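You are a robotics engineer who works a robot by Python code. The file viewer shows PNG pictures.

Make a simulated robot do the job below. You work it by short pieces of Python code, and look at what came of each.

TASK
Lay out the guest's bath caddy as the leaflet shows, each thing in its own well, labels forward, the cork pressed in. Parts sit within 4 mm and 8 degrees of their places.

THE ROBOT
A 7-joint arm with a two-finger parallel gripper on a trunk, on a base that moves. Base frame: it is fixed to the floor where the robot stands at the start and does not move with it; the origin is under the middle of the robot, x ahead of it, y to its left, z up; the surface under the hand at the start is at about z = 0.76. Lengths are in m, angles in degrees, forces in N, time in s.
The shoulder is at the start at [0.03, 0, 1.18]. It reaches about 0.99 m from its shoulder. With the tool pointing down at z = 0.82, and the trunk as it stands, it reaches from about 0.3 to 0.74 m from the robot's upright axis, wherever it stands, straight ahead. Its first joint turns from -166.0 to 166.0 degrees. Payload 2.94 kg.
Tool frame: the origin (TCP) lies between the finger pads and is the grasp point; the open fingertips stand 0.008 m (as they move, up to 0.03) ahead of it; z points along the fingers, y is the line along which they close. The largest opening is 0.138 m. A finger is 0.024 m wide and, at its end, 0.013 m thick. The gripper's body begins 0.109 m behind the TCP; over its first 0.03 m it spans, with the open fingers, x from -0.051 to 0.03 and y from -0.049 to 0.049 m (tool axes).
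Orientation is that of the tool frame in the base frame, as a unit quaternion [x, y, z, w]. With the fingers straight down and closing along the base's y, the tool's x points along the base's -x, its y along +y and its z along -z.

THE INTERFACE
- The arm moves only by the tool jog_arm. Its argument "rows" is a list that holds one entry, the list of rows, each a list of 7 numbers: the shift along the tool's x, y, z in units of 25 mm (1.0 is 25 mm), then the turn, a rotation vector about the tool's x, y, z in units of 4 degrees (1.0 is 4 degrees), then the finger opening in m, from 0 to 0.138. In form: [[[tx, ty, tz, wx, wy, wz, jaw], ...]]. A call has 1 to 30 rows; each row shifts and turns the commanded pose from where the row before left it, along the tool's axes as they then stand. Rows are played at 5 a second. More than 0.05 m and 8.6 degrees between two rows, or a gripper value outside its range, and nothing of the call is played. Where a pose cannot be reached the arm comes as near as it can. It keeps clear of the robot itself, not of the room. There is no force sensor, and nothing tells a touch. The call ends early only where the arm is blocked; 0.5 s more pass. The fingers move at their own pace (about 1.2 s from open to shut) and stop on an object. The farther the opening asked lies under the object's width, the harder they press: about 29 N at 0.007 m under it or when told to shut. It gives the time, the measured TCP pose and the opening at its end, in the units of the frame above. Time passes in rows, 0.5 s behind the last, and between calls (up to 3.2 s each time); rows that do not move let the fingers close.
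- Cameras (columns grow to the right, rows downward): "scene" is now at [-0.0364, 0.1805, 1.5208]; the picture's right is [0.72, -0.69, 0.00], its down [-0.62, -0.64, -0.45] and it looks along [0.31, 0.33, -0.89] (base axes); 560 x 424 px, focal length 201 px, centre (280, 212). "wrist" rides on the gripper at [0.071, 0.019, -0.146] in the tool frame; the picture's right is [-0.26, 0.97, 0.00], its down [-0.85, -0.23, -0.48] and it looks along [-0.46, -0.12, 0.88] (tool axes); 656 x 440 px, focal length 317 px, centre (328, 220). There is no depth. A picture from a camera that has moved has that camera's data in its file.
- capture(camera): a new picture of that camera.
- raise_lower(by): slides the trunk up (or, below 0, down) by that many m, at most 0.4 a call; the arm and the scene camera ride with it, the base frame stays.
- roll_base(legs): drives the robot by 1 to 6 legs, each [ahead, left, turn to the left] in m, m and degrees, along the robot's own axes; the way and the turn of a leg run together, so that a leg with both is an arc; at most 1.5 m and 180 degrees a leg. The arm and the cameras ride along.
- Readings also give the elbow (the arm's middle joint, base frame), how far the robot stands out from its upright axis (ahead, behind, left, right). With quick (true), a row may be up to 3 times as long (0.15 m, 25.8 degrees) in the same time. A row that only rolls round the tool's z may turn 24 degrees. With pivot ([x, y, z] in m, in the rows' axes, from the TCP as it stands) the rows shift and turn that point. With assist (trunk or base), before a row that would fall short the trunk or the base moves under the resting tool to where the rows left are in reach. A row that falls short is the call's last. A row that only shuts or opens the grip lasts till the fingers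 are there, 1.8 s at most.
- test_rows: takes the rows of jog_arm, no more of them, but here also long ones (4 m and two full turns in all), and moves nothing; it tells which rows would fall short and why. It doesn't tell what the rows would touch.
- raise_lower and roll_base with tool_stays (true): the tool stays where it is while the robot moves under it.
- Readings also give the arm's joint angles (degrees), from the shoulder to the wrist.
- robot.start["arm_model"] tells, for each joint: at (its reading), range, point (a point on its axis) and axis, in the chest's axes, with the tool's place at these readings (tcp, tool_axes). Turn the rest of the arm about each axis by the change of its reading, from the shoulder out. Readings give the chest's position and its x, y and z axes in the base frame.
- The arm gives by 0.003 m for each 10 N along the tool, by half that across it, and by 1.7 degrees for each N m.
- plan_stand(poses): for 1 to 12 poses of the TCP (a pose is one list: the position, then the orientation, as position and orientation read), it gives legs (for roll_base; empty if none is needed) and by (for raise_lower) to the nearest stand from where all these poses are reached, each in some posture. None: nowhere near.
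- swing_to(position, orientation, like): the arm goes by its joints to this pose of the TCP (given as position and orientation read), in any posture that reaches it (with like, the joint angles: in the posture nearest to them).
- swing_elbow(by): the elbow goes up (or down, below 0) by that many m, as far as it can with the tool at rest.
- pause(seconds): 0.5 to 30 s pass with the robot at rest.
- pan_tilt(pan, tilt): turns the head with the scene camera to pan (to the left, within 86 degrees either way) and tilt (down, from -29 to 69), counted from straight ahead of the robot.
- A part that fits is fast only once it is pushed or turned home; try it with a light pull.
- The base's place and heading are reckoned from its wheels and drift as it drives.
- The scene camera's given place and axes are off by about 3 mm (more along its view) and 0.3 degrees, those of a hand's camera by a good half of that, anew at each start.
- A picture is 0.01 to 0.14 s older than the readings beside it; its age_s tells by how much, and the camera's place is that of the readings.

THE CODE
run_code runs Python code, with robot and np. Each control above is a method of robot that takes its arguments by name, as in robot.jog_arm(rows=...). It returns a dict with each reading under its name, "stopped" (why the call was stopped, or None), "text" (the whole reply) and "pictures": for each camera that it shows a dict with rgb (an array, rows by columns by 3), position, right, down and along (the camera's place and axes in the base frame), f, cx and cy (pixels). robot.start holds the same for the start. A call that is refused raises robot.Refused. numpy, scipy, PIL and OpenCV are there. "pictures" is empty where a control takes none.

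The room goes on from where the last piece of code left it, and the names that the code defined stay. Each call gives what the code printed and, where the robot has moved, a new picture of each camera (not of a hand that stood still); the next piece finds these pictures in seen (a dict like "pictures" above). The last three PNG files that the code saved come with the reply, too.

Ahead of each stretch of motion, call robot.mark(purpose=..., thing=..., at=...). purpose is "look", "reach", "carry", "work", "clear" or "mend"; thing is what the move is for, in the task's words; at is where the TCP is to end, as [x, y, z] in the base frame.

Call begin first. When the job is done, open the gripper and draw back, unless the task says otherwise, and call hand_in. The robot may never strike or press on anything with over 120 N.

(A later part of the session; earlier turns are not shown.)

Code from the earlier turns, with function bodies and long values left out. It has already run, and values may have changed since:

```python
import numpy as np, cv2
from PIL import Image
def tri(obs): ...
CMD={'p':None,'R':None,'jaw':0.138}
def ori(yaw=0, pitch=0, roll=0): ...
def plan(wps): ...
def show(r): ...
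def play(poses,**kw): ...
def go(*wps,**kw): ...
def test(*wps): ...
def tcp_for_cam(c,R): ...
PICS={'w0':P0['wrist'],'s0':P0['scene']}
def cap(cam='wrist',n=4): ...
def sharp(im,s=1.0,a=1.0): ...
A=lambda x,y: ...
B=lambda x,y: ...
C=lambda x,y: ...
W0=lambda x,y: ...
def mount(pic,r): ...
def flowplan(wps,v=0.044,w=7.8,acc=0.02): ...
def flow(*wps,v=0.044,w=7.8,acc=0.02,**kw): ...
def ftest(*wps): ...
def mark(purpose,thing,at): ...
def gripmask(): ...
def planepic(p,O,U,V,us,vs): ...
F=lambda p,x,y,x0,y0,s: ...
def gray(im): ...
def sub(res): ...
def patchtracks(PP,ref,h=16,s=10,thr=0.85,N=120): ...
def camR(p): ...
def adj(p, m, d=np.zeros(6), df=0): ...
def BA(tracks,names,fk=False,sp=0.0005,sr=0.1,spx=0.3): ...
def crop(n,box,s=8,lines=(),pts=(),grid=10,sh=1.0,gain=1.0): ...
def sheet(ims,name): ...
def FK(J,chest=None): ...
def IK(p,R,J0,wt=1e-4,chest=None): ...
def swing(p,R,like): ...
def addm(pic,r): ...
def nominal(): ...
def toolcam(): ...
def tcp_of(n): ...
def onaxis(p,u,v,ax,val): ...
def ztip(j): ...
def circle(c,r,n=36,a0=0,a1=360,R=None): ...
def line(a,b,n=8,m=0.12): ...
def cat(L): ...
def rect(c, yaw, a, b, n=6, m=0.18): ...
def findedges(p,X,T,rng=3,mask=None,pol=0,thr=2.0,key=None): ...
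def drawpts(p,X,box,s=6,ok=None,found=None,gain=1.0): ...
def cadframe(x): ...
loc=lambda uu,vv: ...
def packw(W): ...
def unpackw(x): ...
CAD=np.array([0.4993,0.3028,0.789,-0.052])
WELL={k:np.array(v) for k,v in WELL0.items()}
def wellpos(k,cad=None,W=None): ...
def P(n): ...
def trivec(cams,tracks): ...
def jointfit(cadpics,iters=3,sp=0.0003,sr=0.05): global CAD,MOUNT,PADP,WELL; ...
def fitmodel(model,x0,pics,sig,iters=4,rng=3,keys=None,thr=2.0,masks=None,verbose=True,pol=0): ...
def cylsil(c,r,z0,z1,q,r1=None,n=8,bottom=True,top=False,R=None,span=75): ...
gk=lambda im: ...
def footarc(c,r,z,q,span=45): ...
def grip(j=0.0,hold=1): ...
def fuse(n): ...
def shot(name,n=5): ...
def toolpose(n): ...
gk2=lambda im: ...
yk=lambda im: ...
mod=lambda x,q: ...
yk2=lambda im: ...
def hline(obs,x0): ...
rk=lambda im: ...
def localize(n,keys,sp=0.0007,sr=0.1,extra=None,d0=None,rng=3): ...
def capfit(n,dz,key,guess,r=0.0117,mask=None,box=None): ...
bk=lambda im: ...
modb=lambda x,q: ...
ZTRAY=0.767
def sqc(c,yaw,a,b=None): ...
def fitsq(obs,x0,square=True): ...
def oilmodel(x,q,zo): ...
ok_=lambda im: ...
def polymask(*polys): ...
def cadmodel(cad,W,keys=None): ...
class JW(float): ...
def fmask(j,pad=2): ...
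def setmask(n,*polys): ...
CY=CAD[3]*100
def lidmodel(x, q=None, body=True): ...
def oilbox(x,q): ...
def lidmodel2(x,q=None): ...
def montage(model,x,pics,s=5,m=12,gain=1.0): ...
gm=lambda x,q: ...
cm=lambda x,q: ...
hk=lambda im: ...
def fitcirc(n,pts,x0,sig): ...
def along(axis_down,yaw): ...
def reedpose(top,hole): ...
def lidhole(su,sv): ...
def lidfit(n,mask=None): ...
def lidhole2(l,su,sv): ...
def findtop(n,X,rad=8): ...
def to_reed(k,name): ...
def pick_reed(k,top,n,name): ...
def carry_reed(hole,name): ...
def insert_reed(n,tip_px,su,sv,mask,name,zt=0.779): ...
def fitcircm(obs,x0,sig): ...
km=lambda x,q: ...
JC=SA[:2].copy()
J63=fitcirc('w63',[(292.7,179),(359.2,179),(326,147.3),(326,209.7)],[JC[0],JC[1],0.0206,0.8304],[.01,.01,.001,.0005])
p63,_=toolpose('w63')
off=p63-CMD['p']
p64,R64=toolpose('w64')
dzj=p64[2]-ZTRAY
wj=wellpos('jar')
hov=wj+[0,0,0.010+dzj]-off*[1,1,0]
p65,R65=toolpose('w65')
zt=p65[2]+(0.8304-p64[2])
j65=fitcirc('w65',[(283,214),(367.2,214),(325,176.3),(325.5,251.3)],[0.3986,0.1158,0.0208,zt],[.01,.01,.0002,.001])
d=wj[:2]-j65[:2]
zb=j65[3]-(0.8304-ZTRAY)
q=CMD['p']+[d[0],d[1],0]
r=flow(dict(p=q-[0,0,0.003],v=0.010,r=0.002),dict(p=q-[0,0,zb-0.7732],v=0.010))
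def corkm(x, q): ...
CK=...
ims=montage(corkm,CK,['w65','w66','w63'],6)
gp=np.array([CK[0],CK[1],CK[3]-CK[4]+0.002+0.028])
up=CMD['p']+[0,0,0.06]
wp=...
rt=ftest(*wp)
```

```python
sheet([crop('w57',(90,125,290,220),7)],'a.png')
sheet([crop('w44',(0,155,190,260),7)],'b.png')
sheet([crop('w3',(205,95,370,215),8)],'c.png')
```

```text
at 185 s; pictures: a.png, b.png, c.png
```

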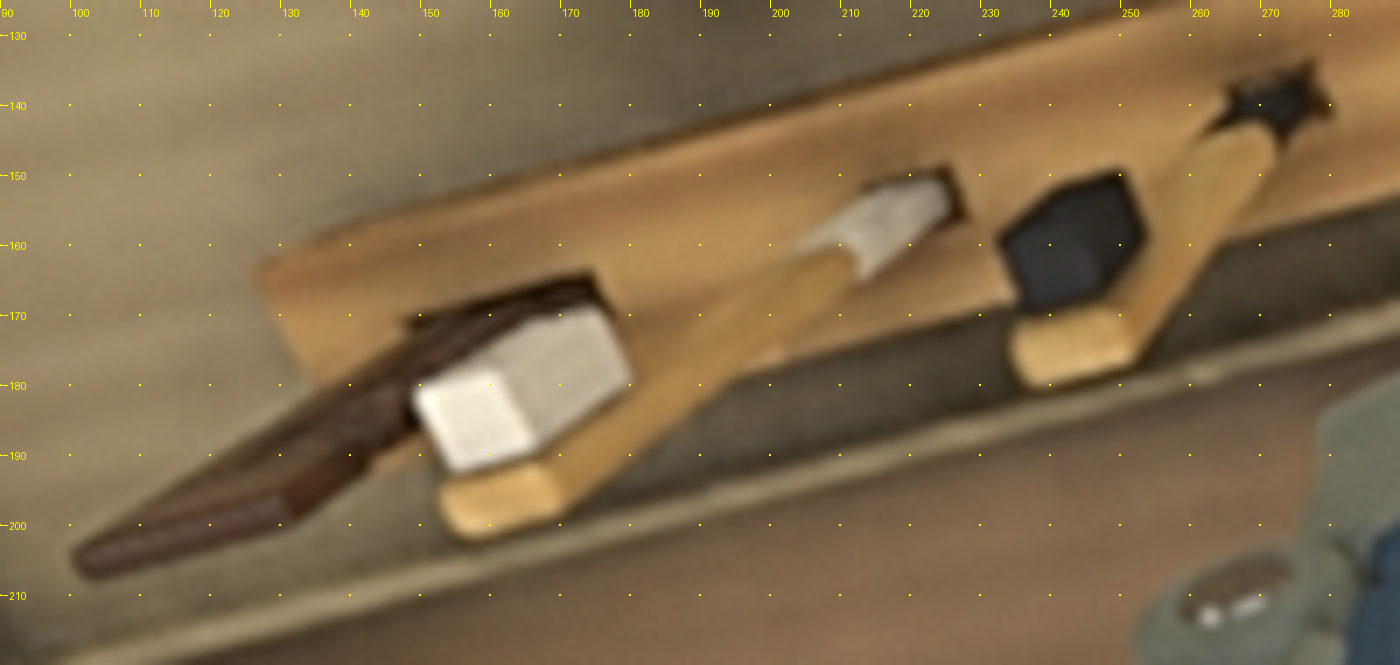

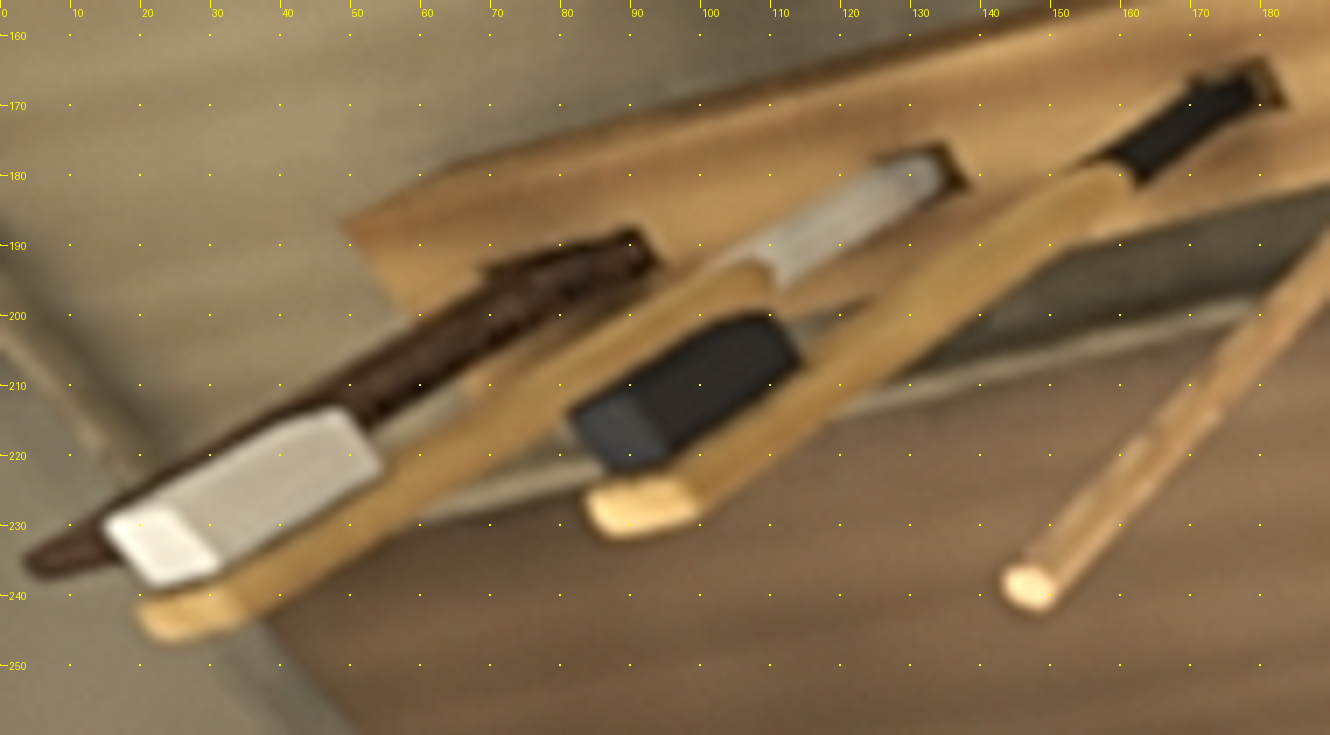

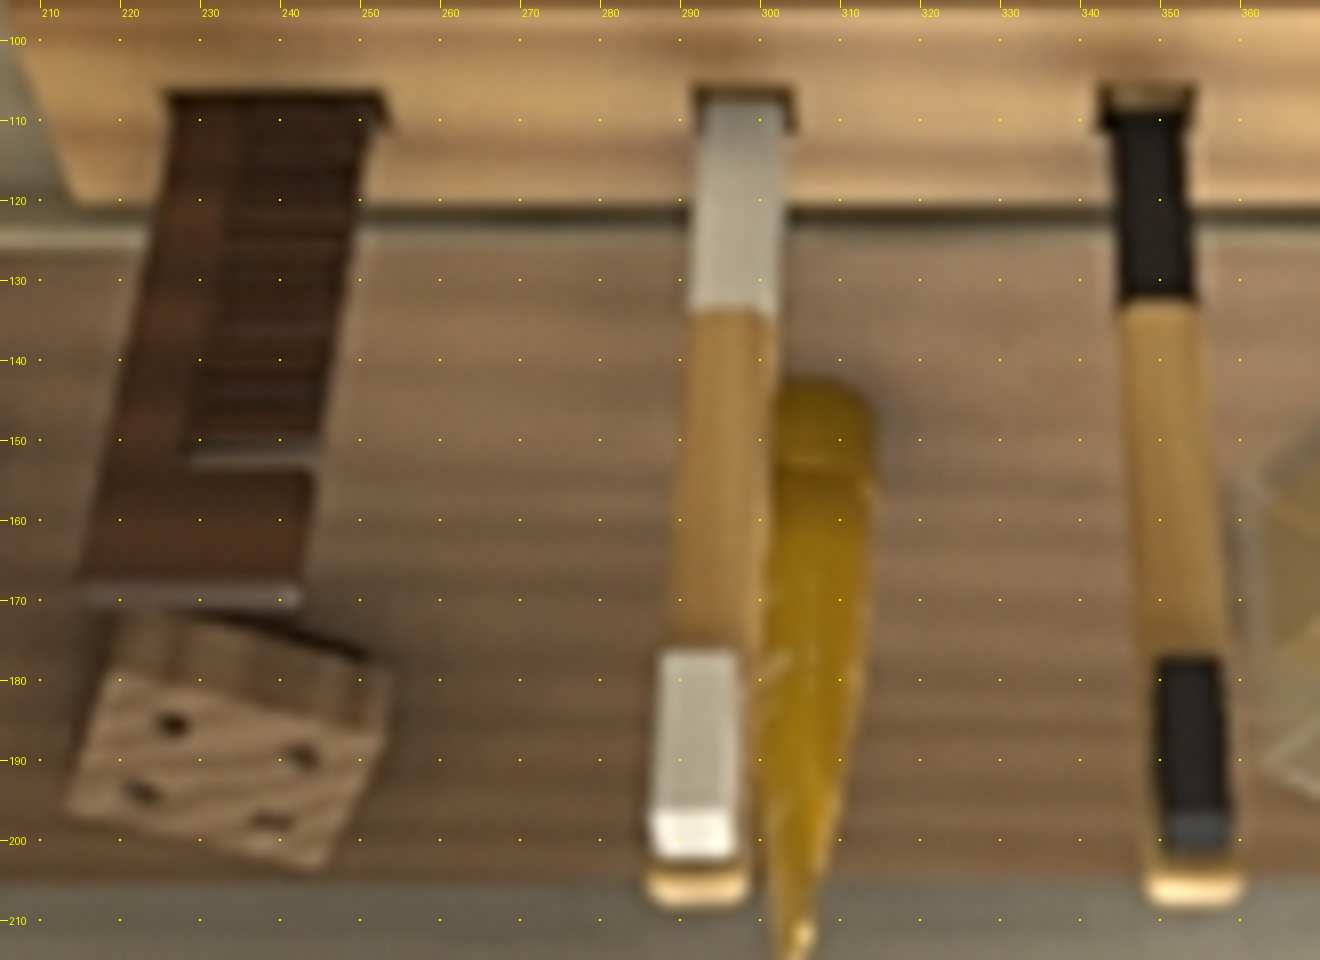

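```python
T3=lambda *o:tri([(P(n),u,v) for n,u,v in o])
PTS=dict(wtop=T3(('w57',161.3,196.5),('w44',26.5,242.6),('w3',292.3,205.8)),btop=T3(('w57',243,174.7),('w44',91.8,227.4),('w3',354.3,206)),
 wbr=T3(('w57',155,179),('w44',19,228.5),('w3',291.4,196.5)),
 wslot=T3(('w57',220,153.6),('w44',131,180),('w3',298.2,108.8)),bslot=T3(('w57',272,140.3),('w44',176.5,168),('w3',348.5,108.7)),
 ctopR=T3(('w57',101,205.3),('w44',4,235.7),('w3',215,169.6)),ctopL=T3(('w57',131.5,197.8),('w3',242.5,169.6)),cslot=T3(('w57',162,170.5),('w44',81,193.5),('w3',239,109)))
for k,v in PTS.items(): print(k,v[0],np.abs(v[1]).max())
print('tool now',toolpose('w68')[0])
sheet([crop('w68',(230,220,600,400),4,grid=20,lines=[[PTS['wtop'][0],PTS['wslot'][0]],[PTS['btop'][0],PTS['bslot'][0]]])],'a.png')
PICS['s5']=cap('scene',4);crop('s5',(320,130,420,220),10).save('b.png')
```

```text
wtop [ 0.5784 -0.2539  0.9367] 1.3
btop [ 0.5844 -0.1944  0.9366] 1.2
wbr [ 0.5665 -0.2527  0.9339] 1.4
wslot [ 0.5835 -0.2544  0.7965] 1.1
bslot [ 0.5897 -0.195   0.7957] 1.3
ctopR [ 0.5763 -0.3378  0.8871] 0.7
ctopL [ 0.5796 -0.3094  0.8863] 0.6
cslot [ 0.5777 -0.3246  0.796 ] 1.0
tool now [ 0.5228 -0.2732  0.8287]
at 185 s; pictures: a.png, b.png
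```

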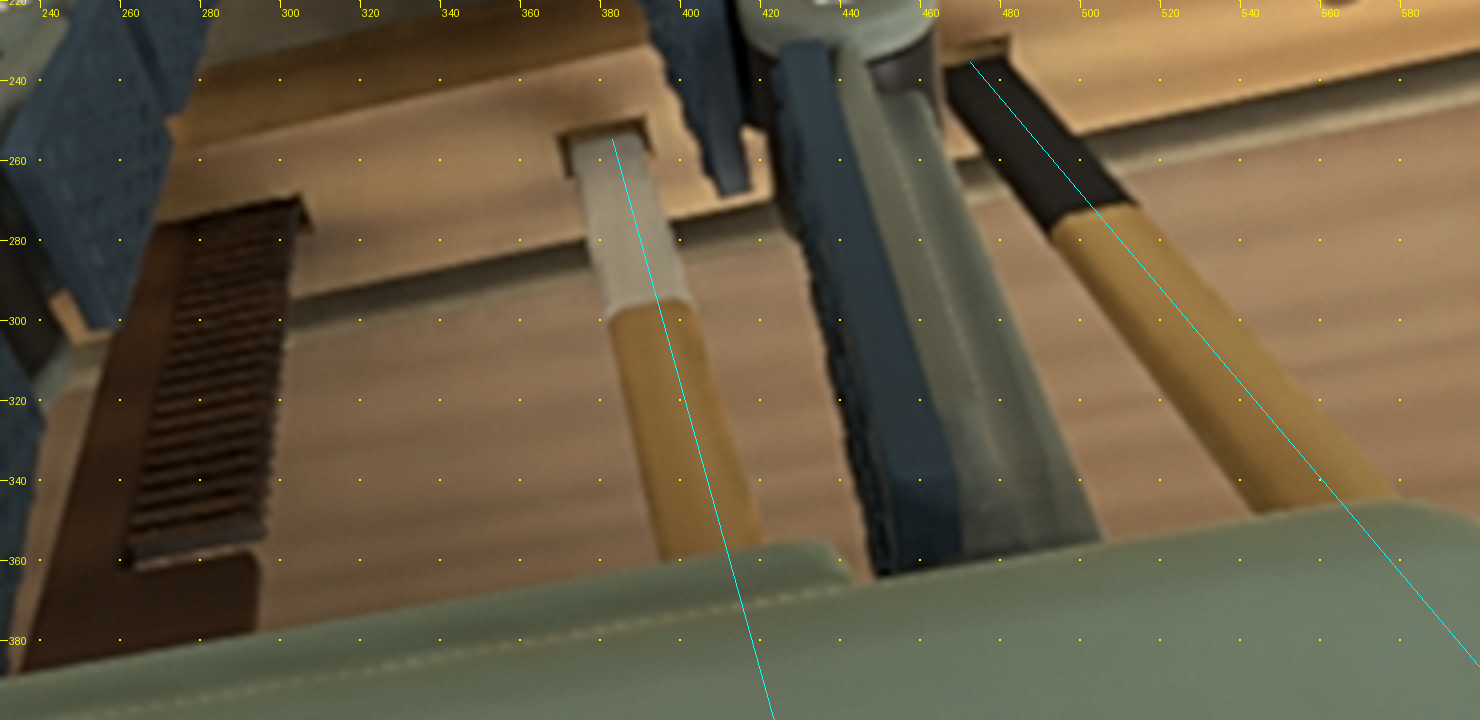

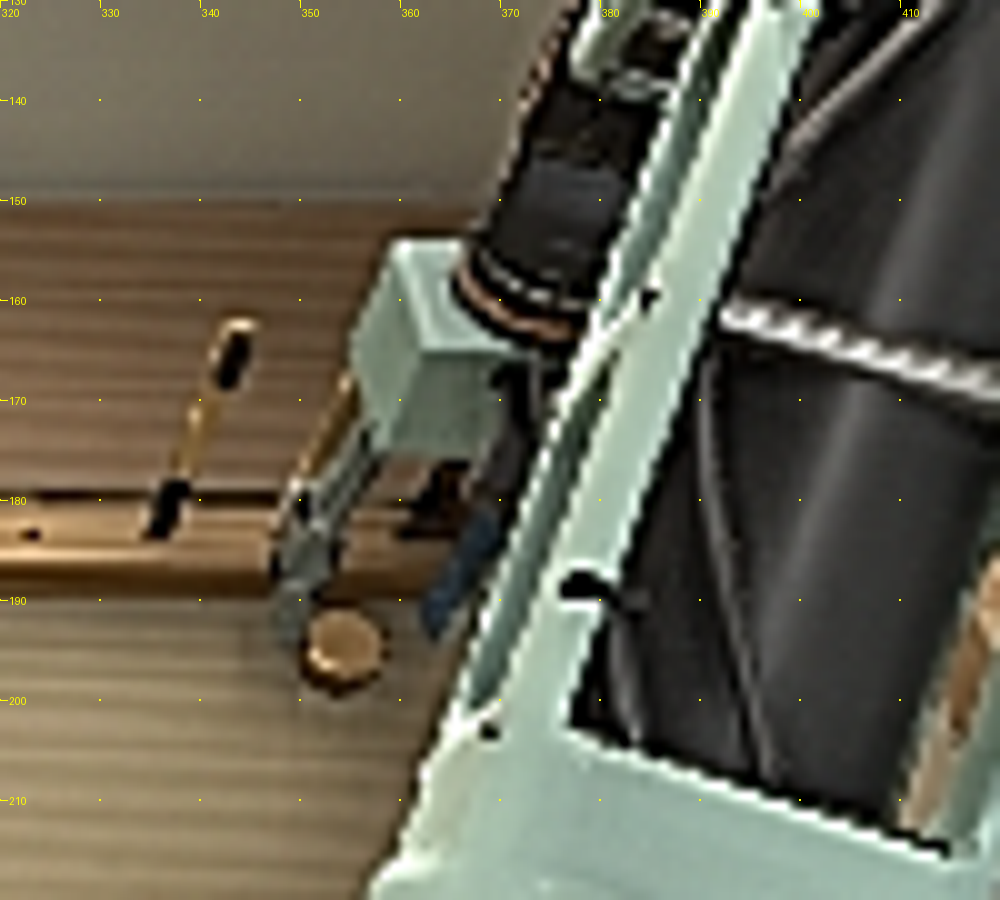

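```python
C68=fitcirc('w68',[(300,180),(360,180),(330,151),(330.5,209)],[CK[0],CK[1],0.0188,0.7895],[.01,.01,.0005,.001])
p68,_=toolpose('w68');off=p68-CMD['p'];print(off)
Rk=ori(CY,8);tipz=0.7895-0.0122+0.0025
gp=np.array([C68[0],C68[1],tipz])-Rk.apply([0,0,0.028])-off;print(gp)
mid=np.array([gp[0],gp[1],CMD['p'][2]])
mark('reach','cork',gp)
r=flow(dict(p=mid,R=Rk,j=0.054,r=0.003),dict(p=gp,v=0.015))
r=grip(0.0)
shot('w69')
crop('w69',(270,130,390,250),7,gain=1.3).save('a.png')
```

```text
circle [ 0.5235 -0.2709  0.0189  0.7895] res px [-0.4 -0.4  0.4  0.4]
[ 0.0015 -0.0022 -0.0017]
[ 0.5182 -0.2683  0.8092]
t 186.0 p [0.5209, -0.269, 0.8077] q [0.044, 0.997, -0.003, 0.07] open 0.0536 J [32.7, 54.9, 3.1, 93.9, 2.3, 24.1, -28.0] stopped None chest [0.0004, -0.0001, 1.1791] base [-0.0003, 0.0011, -0.0]
err mm [ 2.7 -0.7 -1.5] deg [ 0.01 -0.03  0.19]
t 187.0 p [0.5208, -0.269, 0.8078] q [0.044, 0.997, -0.003, 0.07] open 0.0377 J [32.7, 54.9, 3.1, 94.0, 2.3, 24.1, -28.0] stopped None chest [0.0003, -0.0001, 1.1791] base [-0.0003, 0.0011, -0.0]
err mm [ 2.6 -0.7 -1.4] deg [ 0.01 -0.03  0.19]
w69 cam-derived tcp [ 0.5194 -0.2697  0.808 ] minus cmd [ 1.2 -1.4 -1.2] [-0.03  0.02  0.16]
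at 187 s; pictures: scene, wrist, a.png
```

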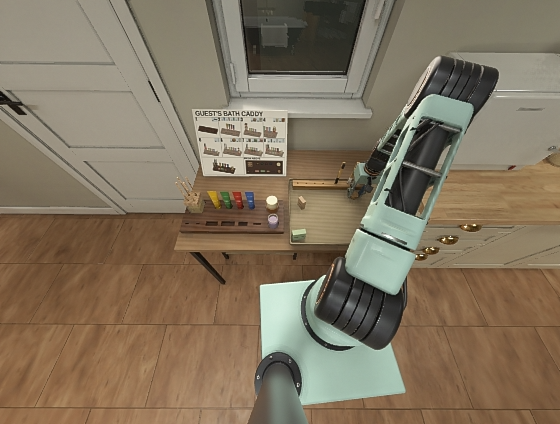

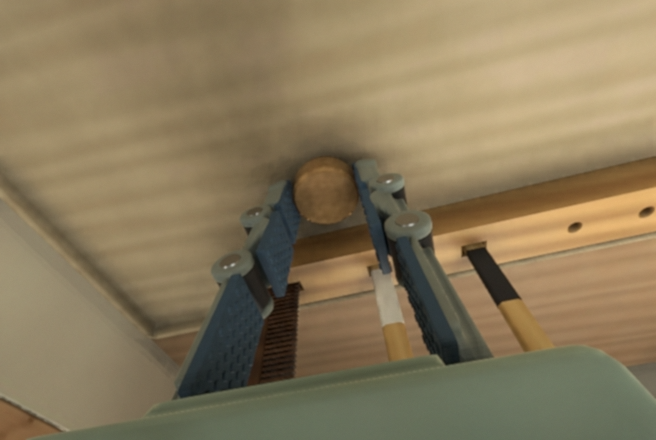

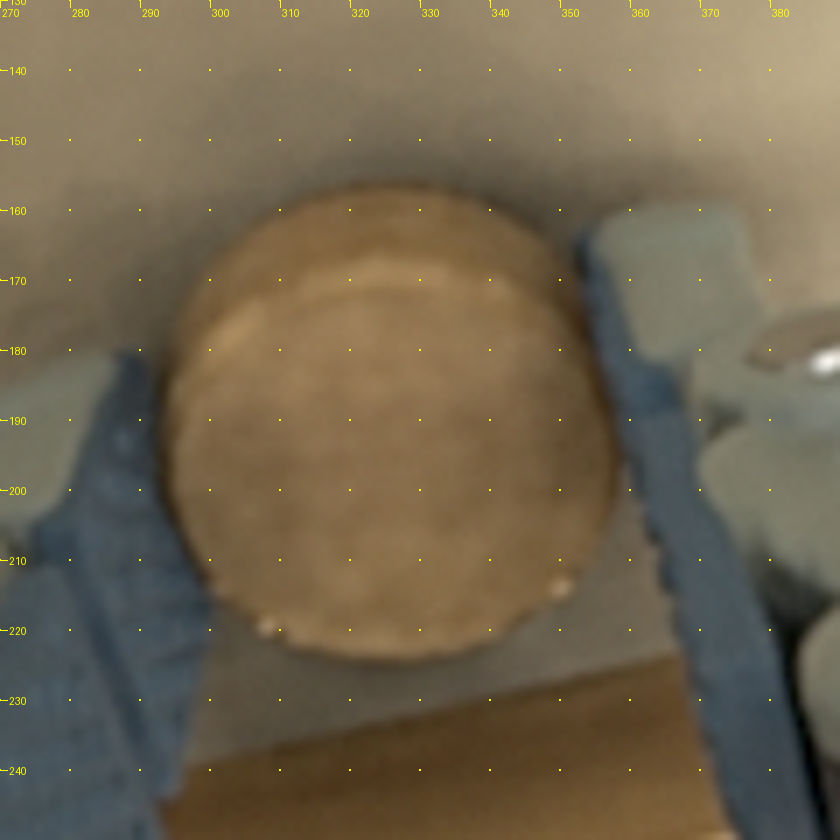

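```python
C69=fitcirc('w69',[(293.7,195),(358.5,195),(326,166.3),(326,224.3)],[C68[0],C68[1],0.0189,0.7895],[.01,.01,.0003,.001])
p69,R69=toolpose('w69');ctool=R69.inv().apply(C69[[0,1,3]]-p69);print('cork top in tool',ctool)
setmask('w67',[(282,215),(292,165),(305,150),(326,146),(348,150),(360,165),(370,215),(415,270),(415,370),(325,370),(285,240)],[(465,245),(656,205),(656,350),(500,350)])
localize('w67',['jar','comb','tan','gsoap','outline'])
J67=fitcirc('w67',[(283,214),(367,214),(325,176.5),(325,251.3)],[0.3986,0.1158,0.0209,0.8365],[.01,.01,.0001,.002])
Rq=ori(16,8);off=np.array([0.0008,-0.002,0])
hov=np.r_[J67[:2],J67[3]+0.006+0.0225]-Rq.apply(ctool)-off
g=CMD['p'].copy()
wp=[dict(p=g+[-0.003,0,0.03],r=0.01),dict(p=[0.48,-0.255,0.925],r=0.05),dict(p=[hov[0],hov[1],0.935],R=Rq,r=0.035),dict(p=hov,v=0.03)]
rt=ftest(*wp)
if 'every row is in reach' in rt['text']:
    mark('carry','cork',hov-[0,0,0.016])
    r=flow(*wp)
    shot('w70')
    crop('w70',(270,100,390,240),7).save('a.png')
```

```text
circle [ 0.5238 -0.2697  0.0189  0.7895] res px [-0.6 -0.7  0.7  0.8]
cork top in tool [-0.0019 -0.0004  0.0194]
w67 delta [-0.54  0.23 -0.91] [ 0.04  0.   -0.23] n 87 med px 0.47
circle [0.3981 0.1158 0.0209 0.8364] res px [-0. -0.  0.  0.]
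15 rows: every row is in reach
t 190.5 p [0.3936, 0.1164, 0.8842] q [-0.141, 0.987, 0.012, 0.07] open 0.0377 J [-15.9, 29.2, 1.8, 133.3, -4.8, 9.5, 5.9] stopped None chest [0.0002, -0.0001, 1.1791] base [-0.0003, 0.0011, -0.0]
err mm [ 0.8 -0.5  0.3] deg [ 0.26 -0.08  0.28]
w70 cam-derived tcp [0.3936 0.1148 0.8835] minus cmd [ 0.8 -2.1 -0.5] [ 0.19 -0.05  0.15]
at 190 s; pictures: scene, wrist, a.png
```

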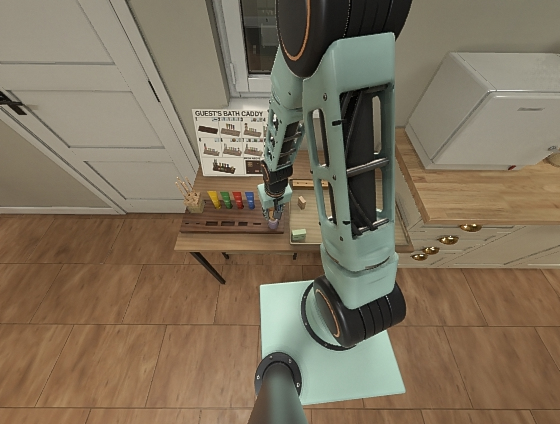

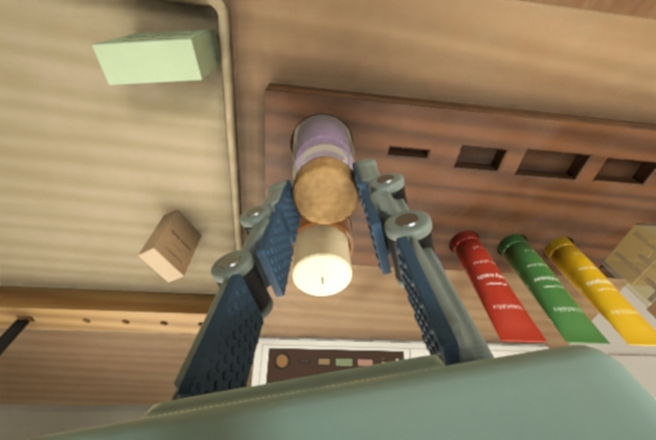

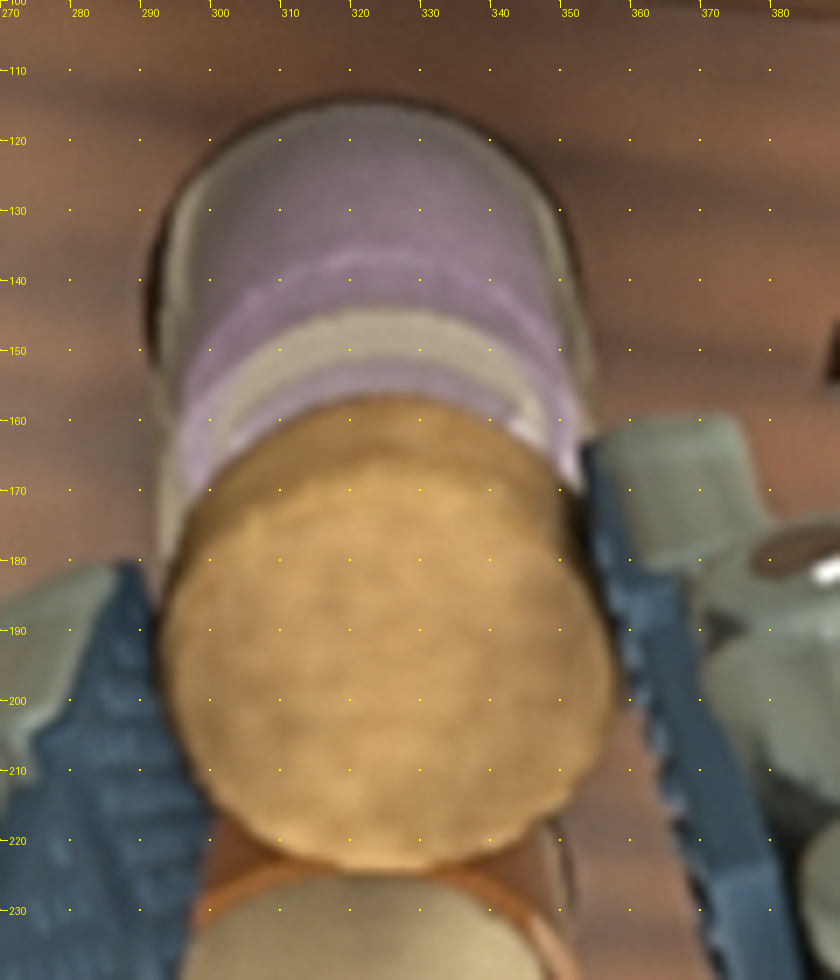

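```python
setmask('w70',[(292,180),(295,132),(307,121),(322,117),(338,121),(349,133),(360,180),(360,300),(285,300)],[(450,240),(600,225),(656,215),(656,360),(470,360)])
localize('w70',['jar','comb','tan','gsoap','pink','outline'])
p70,R70=toolpose('w70');ct=p70+R70.apply(ctool);print('cork top',ct,'jar',J67,'diff mm',np.round((J67[:2]-ct[:2])*1e3,1))
J70=fitcirc('w70',[(324,143.8),(309,148),(340,148.5),(293,175)],[J67[0],J67[1],0.0209,0.8364],[.003,.003,.0001,.0003])
print('diff mm',np.round((J70[:2]-ct[:2])*1e3,1))
cs=[circle([J67[0],J67[1],J67[3]],0.0209,60)[0],circle([J67[0],J67[1],J67[3]],0.0168,60)[0],circle(ct,0.0189,60)[0],circle(ct-[0,0,0.0122],0.0189,60)[0]]
drawpts(P('w70'),np.vstack(cs),(270,100,390,240),7).save('a.png')
```

```text
w70 delta [-0.71 -0.5  -0.11] [-0.02  0.03 -0.23] n 129 med px 0.48
cork top [0.397  0.1162 0.8647] jar [0.3981 0.1158 0.0209 0.8364] diff mm [ 1.1 -0.3]
circle [0.398  0.1164 0.0208 0.8363] res px [ 0.6  0.2 -0.9 -0.5]
diff mm [0.9 0.2]
at 190 s; pictures: a.png
```

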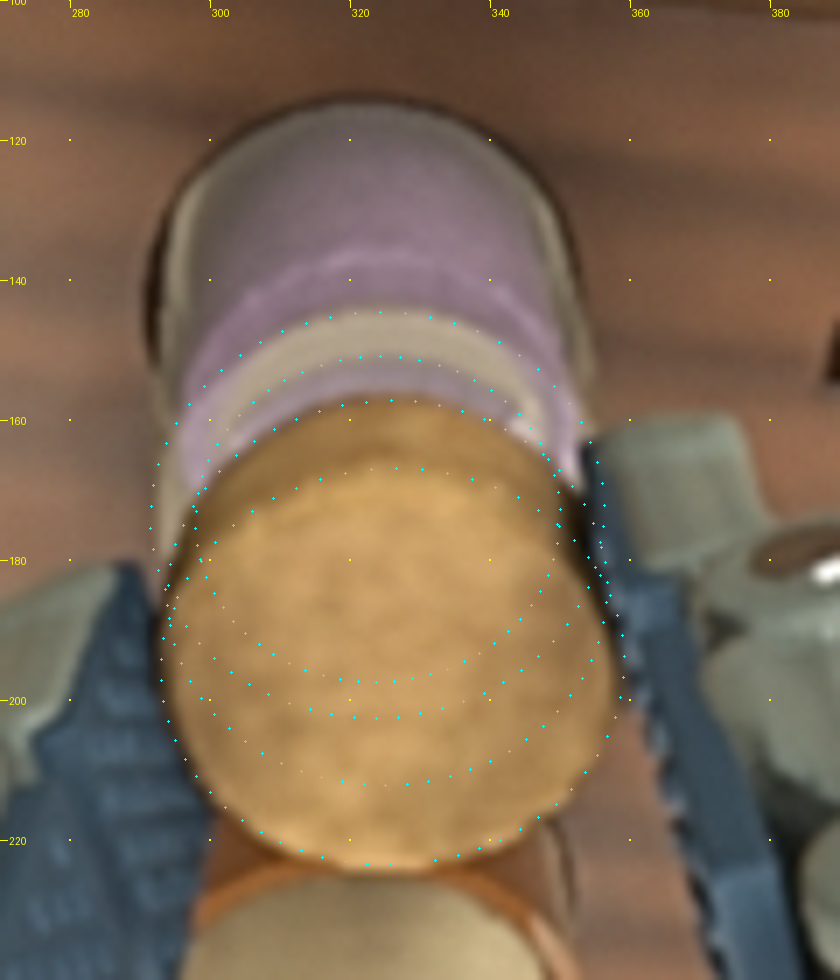

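```python
q=CMD['p']+[0.001,0,0]
mark('work','cork',q-[0,0,0.0161])
r=flow(dict(p=q-[0,0,0.002],v=0.005,r=0.001),dict(p=q-[0,0,0.0175],v=0.006))
shot('w71')
def corkcheck(n):
    setmask(n,[(290,185),(293,138),(305,127),(322,123),(339,127),(351,139),(362,185),(365,320),(280,320)],[(450,250),(600,235),(656,225),(656,360),(470,360)])
    localize(n,['jar','comb','tan','gsoap','pink','outline'])
    p_,R_=toolpose(n);ct=p_+R_.apply(ctool);print('cork top if unslipped',ct,'head gap mm',round((ct[2]-0.0122-0.8364)*1e3,1),'tool-cmd',np.round((p_-CMD['p'])*1e3,1))
    cs=[circle([J67[0],J67[1],J67[3]],0.0209,60)[0],circle(ct,0.0189,60)[0],circle(ct-[0,0,0.0122],0.0189,60)[0]]
    return drawpts(P(n),np.vstack(cs),(270,100,390,240),7)
corkcheck('w71').save('a.png')
```

```text
t 191.5 p [0.3944, 0.1156, 0.8685] q [-0.141, 0.988, 0.011, 0.07] open 0.0377 J [-16.7, 32.0, 1.1, 132.8, -4.9, 7.1, 6.1] stopped None chest [0.0011, -0.0018, 1.1797] base [-0.0003, 0.0011, -0.0]
err mm [ 0.6 -1.3  2.1] deg [ 0.14 -0.09  0.25]
w71 cam-derived tcp [0.3943 0.1159 0.8693] minus cmd [ 0.5 -1.   2.8] [ 0.16 -0.17  0.16]
w71 delta [-0.6  -0.42  0.69] [-0.08  0.01 -0.21] n 121 med px 0.53
cork top if unslipped [0.3981 0.1162 0.8496] head gap mm 1.0 tool-cmd [-0.3 -1.6  2.1]
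at 192 s; pictures: scene, wrist, a.png
```

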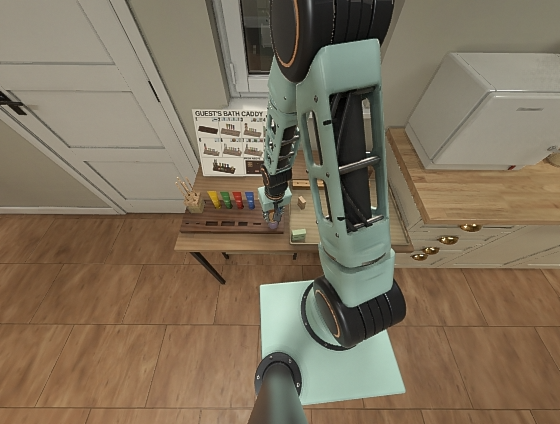

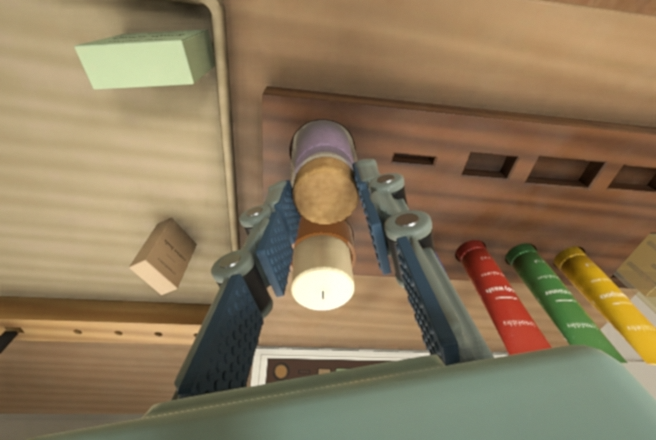

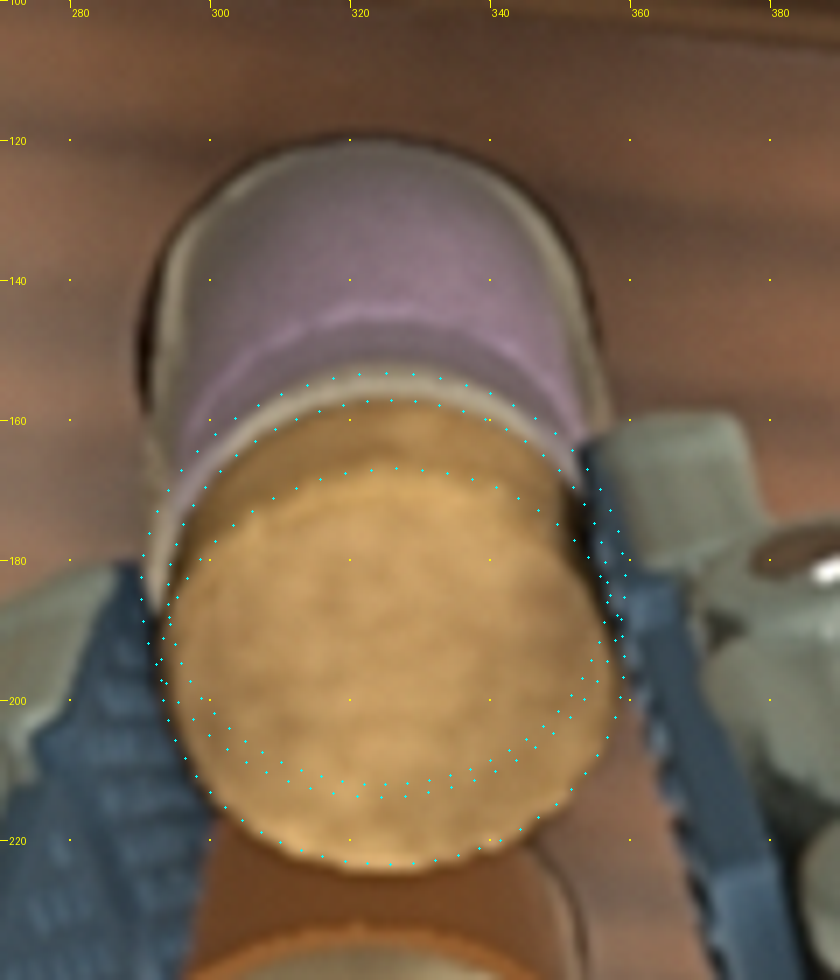

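```python
q0=CMD['p'].copy()
r=flow(dict(p=q0-[0,0,0.0075],v=0.004))
shot('w72')
corkcheck('w72').save('a.png')
```

```text
t 192.3 p [0.3942, 0.1154, 0.8662] q [-0.141, 0.987, 0.012, 0.073] open 0.0377 J [-16.6, 32.3, 1.1, 132.8, -4.9, 6.4, 6.0] stopped None chest [-0.0027, -0.001, 1.1779] base [-0.0003, 0.0011, -0.0]
err mm [ 0.4 -1.5  7.3] deg [ 0.31 -0.42  0.27]
w72 cam-derived tcp [0.3941 0.1155 0.8678] minus cmd [ 0.2 -1.4  8.9] [ 0.37 -0.42  0.26]
w72 delta [-0.61  0.37  0.8 ] [-0.01 -0.01 -0.17] n 121 med px 0.52
cork top if unslipped [0.3982 0.1165 0.8488] head gap mm 0.2 tool-cmd [-0.3 -1.4  8.9]
at 192 s; pictures: scene, wrist, a.png
```

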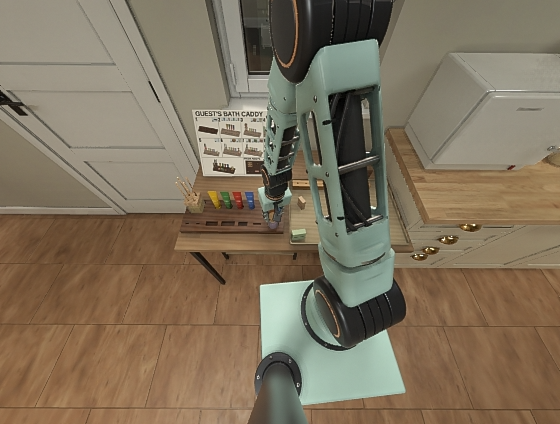

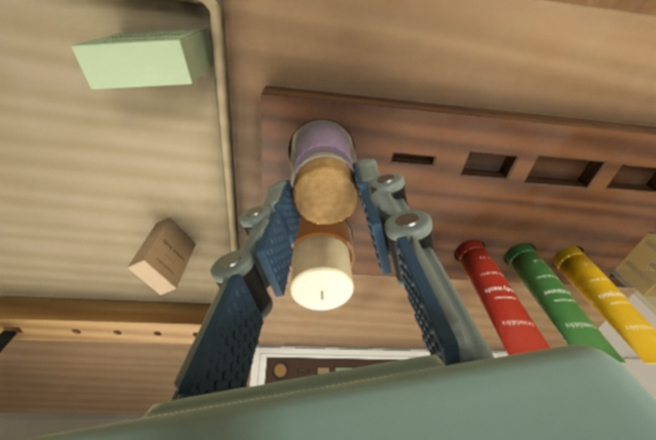

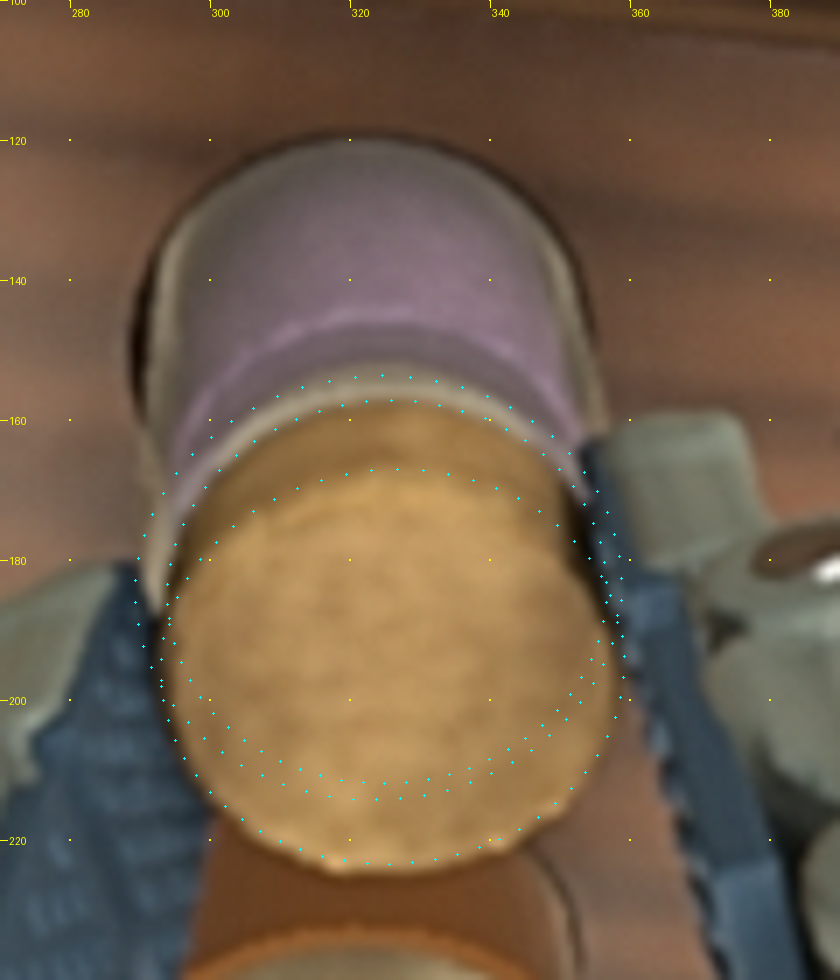

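```python
contact=CMD['p']+[0,0,0.0089]
r=flow(dict(p=contact+[0,0,0.0045],v=0.006))
shot('w73')
corkcheck('w73')
sheet([crop('w72',(280,110,375,200),9),crop('w73',(280,110,375,200),9)],'a.png')
```

```text
t 193.4 p [0.3951, 0.115, 0.8716] q [-0.142, 0.987, 0.012, 0.069] open 0.0377 J [-16.2, 31.4, 1.4, 132.9, -4.8, 7.7, 5.9] stopped None chest [0.0006, 0.0001, 1.1792] base [-0.0003, 0.0011, -0.0]
err mm [ 1.3 -1.9 -0.7] deg [0.23 0.03 0.39]
w73 cam-derived tcp [0.3942 0.1149 0.8719] minus cmd [ 0.4 -2.1 -0.5] [0.26 0.02 0.2 ]
w73 delta [-0.49 -0.17  0.  ] [-0.12  0.03 -0.3 ] n 122 med px 0.54
cork top if unslipped [0.3983 0.1158 0.8529] head gap mm 4.3 tool-cmd [-0.  -2.1 -0.4]
at 193 s; pictures: scene, wrist, a.png
```

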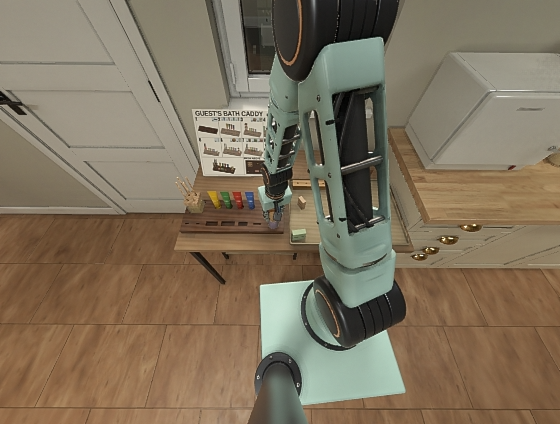

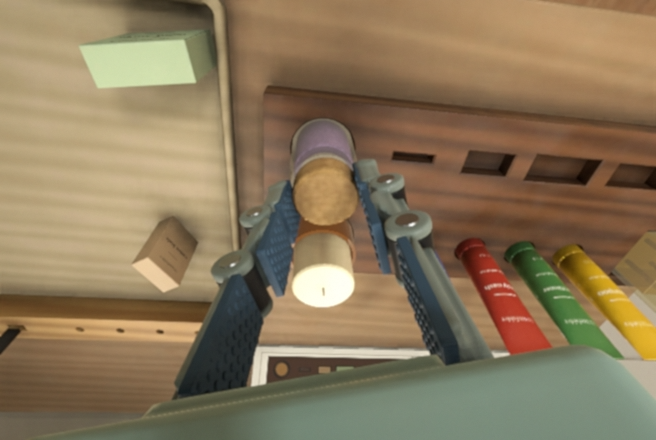

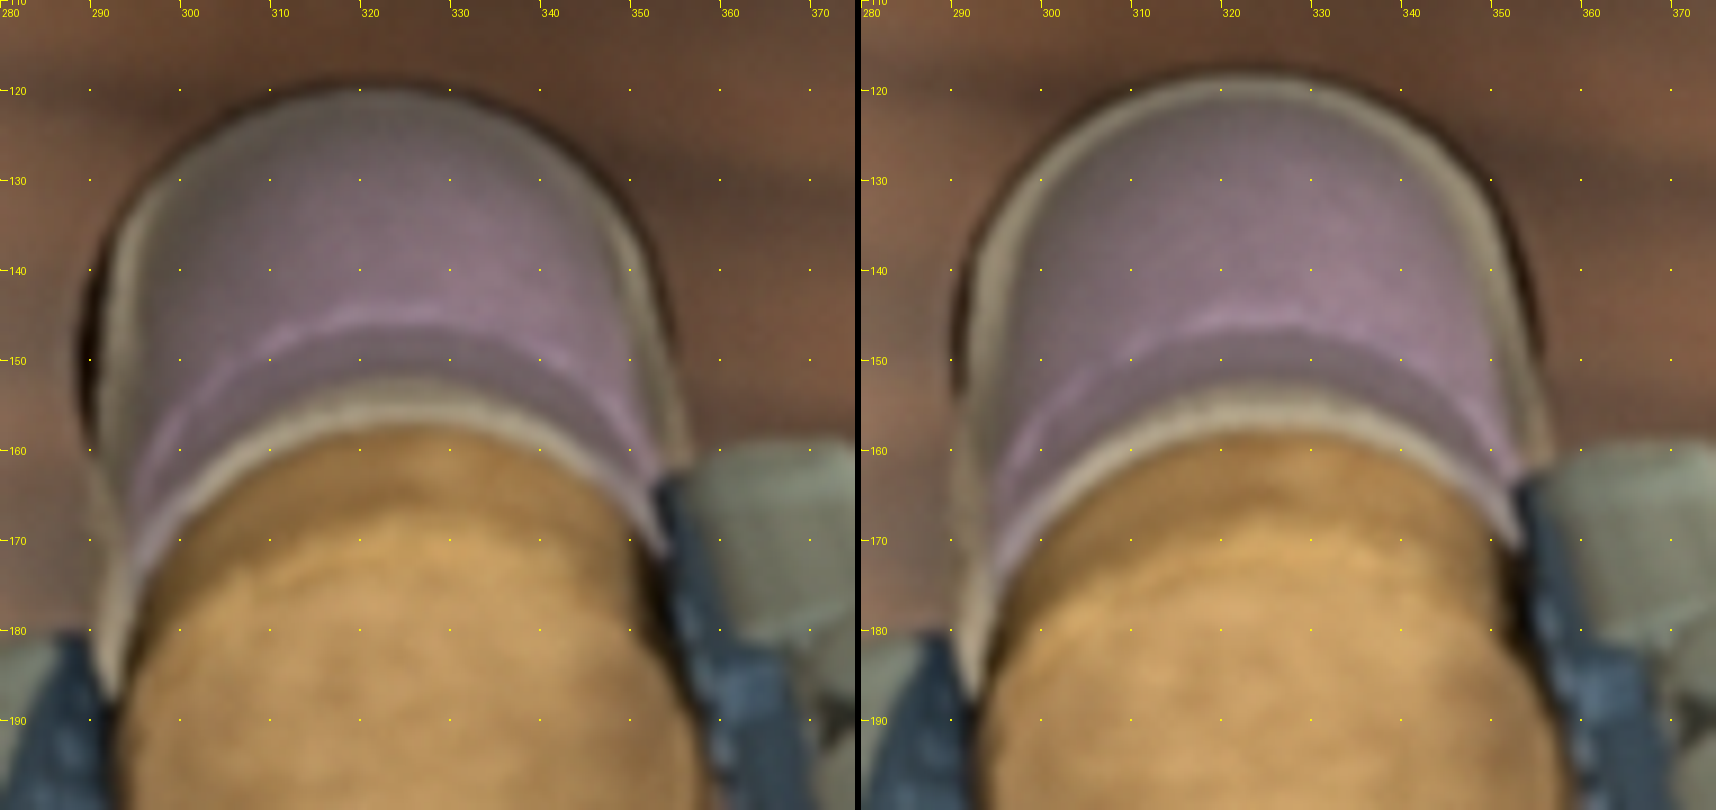

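```python
import inspect
print(CMD, contact)
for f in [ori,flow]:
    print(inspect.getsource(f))
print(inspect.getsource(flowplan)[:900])
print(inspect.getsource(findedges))
print(WELL); print(CAD); print(PTS)
s=cap('scene',6); Image.fromarray(s['rgb']).resize((1680,1272),Image.BICUBIC).save('a.png')
Image.fromarray(P('w73')['rgb']).resize((1312,880),Image.BICUBIC).save('b.png')
```

```text
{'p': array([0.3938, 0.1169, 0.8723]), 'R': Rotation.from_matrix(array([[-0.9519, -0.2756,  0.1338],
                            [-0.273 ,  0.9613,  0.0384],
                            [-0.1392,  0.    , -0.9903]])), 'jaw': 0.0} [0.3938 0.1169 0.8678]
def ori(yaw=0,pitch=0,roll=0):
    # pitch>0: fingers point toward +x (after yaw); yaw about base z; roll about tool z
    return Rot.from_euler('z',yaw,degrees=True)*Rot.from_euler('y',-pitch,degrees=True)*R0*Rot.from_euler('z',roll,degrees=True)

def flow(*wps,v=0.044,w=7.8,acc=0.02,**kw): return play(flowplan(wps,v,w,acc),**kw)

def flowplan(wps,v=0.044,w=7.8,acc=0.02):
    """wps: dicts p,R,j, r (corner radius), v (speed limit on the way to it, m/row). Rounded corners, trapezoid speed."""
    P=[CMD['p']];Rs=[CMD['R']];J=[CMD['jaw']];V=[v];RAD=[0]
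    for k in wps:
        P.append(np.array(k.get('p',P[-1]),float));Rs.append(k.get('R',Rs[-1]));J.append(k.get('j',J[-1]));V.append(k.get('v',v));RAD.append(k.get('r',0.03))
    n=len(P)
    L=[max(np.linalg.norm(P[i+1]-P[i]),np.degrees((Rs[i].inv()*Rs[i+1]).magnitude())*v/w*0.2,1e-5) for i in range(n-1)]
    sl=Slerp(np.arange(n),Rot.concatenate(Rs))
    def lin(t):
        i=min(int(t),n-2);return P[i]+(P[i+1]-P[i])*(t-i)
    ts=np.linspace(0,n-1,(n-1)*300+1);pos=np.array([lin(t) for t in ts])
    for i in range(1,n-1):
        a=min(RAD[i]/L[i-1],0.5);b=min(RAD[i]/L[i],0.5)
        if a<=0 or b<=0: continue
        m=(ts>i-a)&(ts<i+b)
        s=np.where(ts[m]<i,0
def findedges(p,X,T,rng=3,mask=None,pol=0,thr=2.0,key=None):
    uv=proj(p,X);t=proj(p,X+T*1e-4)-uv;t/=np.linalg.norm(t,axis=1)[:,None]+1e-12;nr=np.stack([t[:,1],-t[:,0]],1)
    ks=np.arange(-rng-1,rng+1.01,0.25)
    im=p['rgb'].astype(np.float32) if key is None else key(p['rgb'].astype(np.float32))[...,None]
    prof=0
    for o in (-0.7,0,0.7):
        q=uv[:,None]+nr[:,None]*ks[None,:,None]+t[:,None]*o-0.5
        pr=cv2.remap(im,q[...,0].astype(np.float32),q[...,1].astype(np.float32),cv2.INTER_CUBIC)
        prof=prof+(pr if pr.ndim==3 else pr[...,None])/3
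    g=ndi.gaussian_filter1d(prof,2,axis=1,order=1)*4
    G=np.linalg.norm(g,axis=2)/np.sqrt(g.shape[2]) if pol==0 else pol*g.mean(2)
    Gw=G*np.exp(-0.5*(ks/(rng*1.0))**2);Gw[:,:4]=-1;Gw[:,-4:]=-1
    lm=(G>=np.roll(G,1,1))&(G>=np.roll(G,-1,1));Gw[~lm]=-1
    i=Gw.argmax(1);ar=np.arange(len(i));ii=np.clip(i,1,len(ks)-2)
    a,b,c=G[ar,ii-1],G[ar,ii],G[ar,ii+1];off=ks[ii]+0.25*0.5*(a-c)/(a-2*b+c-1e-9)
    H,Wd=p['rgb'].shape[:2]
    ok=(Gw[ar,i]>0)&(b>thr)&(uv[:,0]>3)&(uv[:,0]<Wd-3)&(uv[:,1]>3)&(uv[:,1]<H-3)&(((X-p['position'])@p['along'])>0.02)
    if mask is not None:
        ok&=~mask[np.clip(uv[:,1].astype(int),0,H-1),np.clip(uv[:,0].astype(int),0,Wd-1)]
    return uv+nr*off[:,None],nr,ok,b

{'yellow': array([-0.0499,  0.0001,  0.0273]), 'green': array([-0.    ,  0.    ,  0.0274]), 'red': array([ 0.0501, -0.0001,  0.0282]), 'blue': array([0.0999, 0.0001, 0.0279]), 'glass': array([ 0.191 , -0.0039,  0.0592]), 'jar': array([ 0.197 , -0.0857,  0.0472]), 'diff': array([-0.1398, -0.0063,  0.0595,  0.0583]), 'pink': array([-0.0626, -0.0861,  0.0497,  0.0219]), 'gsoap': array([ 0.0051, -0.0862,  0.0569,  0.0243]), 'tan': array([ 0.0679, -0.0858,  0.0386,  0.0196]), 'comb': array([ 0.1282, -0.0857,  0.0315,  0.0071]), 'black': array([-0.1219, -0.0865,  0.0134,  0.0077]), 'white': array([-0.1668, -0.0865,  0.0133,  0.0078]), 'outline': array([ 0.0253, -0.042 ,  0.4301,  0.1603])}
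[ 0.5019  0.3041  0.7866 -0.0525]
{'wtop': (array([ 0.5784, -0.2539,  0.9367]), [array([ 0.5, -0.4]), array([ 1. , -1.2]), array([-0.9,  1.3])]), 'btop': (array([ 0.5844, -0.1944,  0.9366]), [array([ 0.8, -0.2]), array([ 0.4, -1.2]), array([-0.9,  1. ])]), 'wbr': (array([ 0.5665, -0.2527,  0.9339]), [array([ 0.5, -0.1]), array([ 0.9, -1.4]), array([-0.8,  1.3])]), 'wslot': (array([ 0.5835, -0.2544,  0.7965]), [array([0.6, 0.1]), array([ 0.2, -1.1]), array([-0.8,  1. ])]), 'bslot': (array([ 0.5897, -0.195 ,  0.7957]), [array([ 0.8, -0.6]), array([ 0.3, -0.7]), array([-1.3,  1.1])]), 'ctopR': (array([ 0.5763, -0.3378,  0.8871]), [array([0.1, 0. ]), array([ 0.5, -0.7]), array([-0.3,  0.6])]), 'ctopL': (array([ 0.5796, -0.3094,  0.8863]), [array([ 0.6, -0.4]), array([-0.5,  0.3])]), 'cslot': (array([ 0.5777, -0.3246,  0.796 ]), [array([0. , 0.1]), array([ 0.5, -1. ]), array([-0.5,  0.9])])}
at 193 s; pictures: a.png, b.png
```

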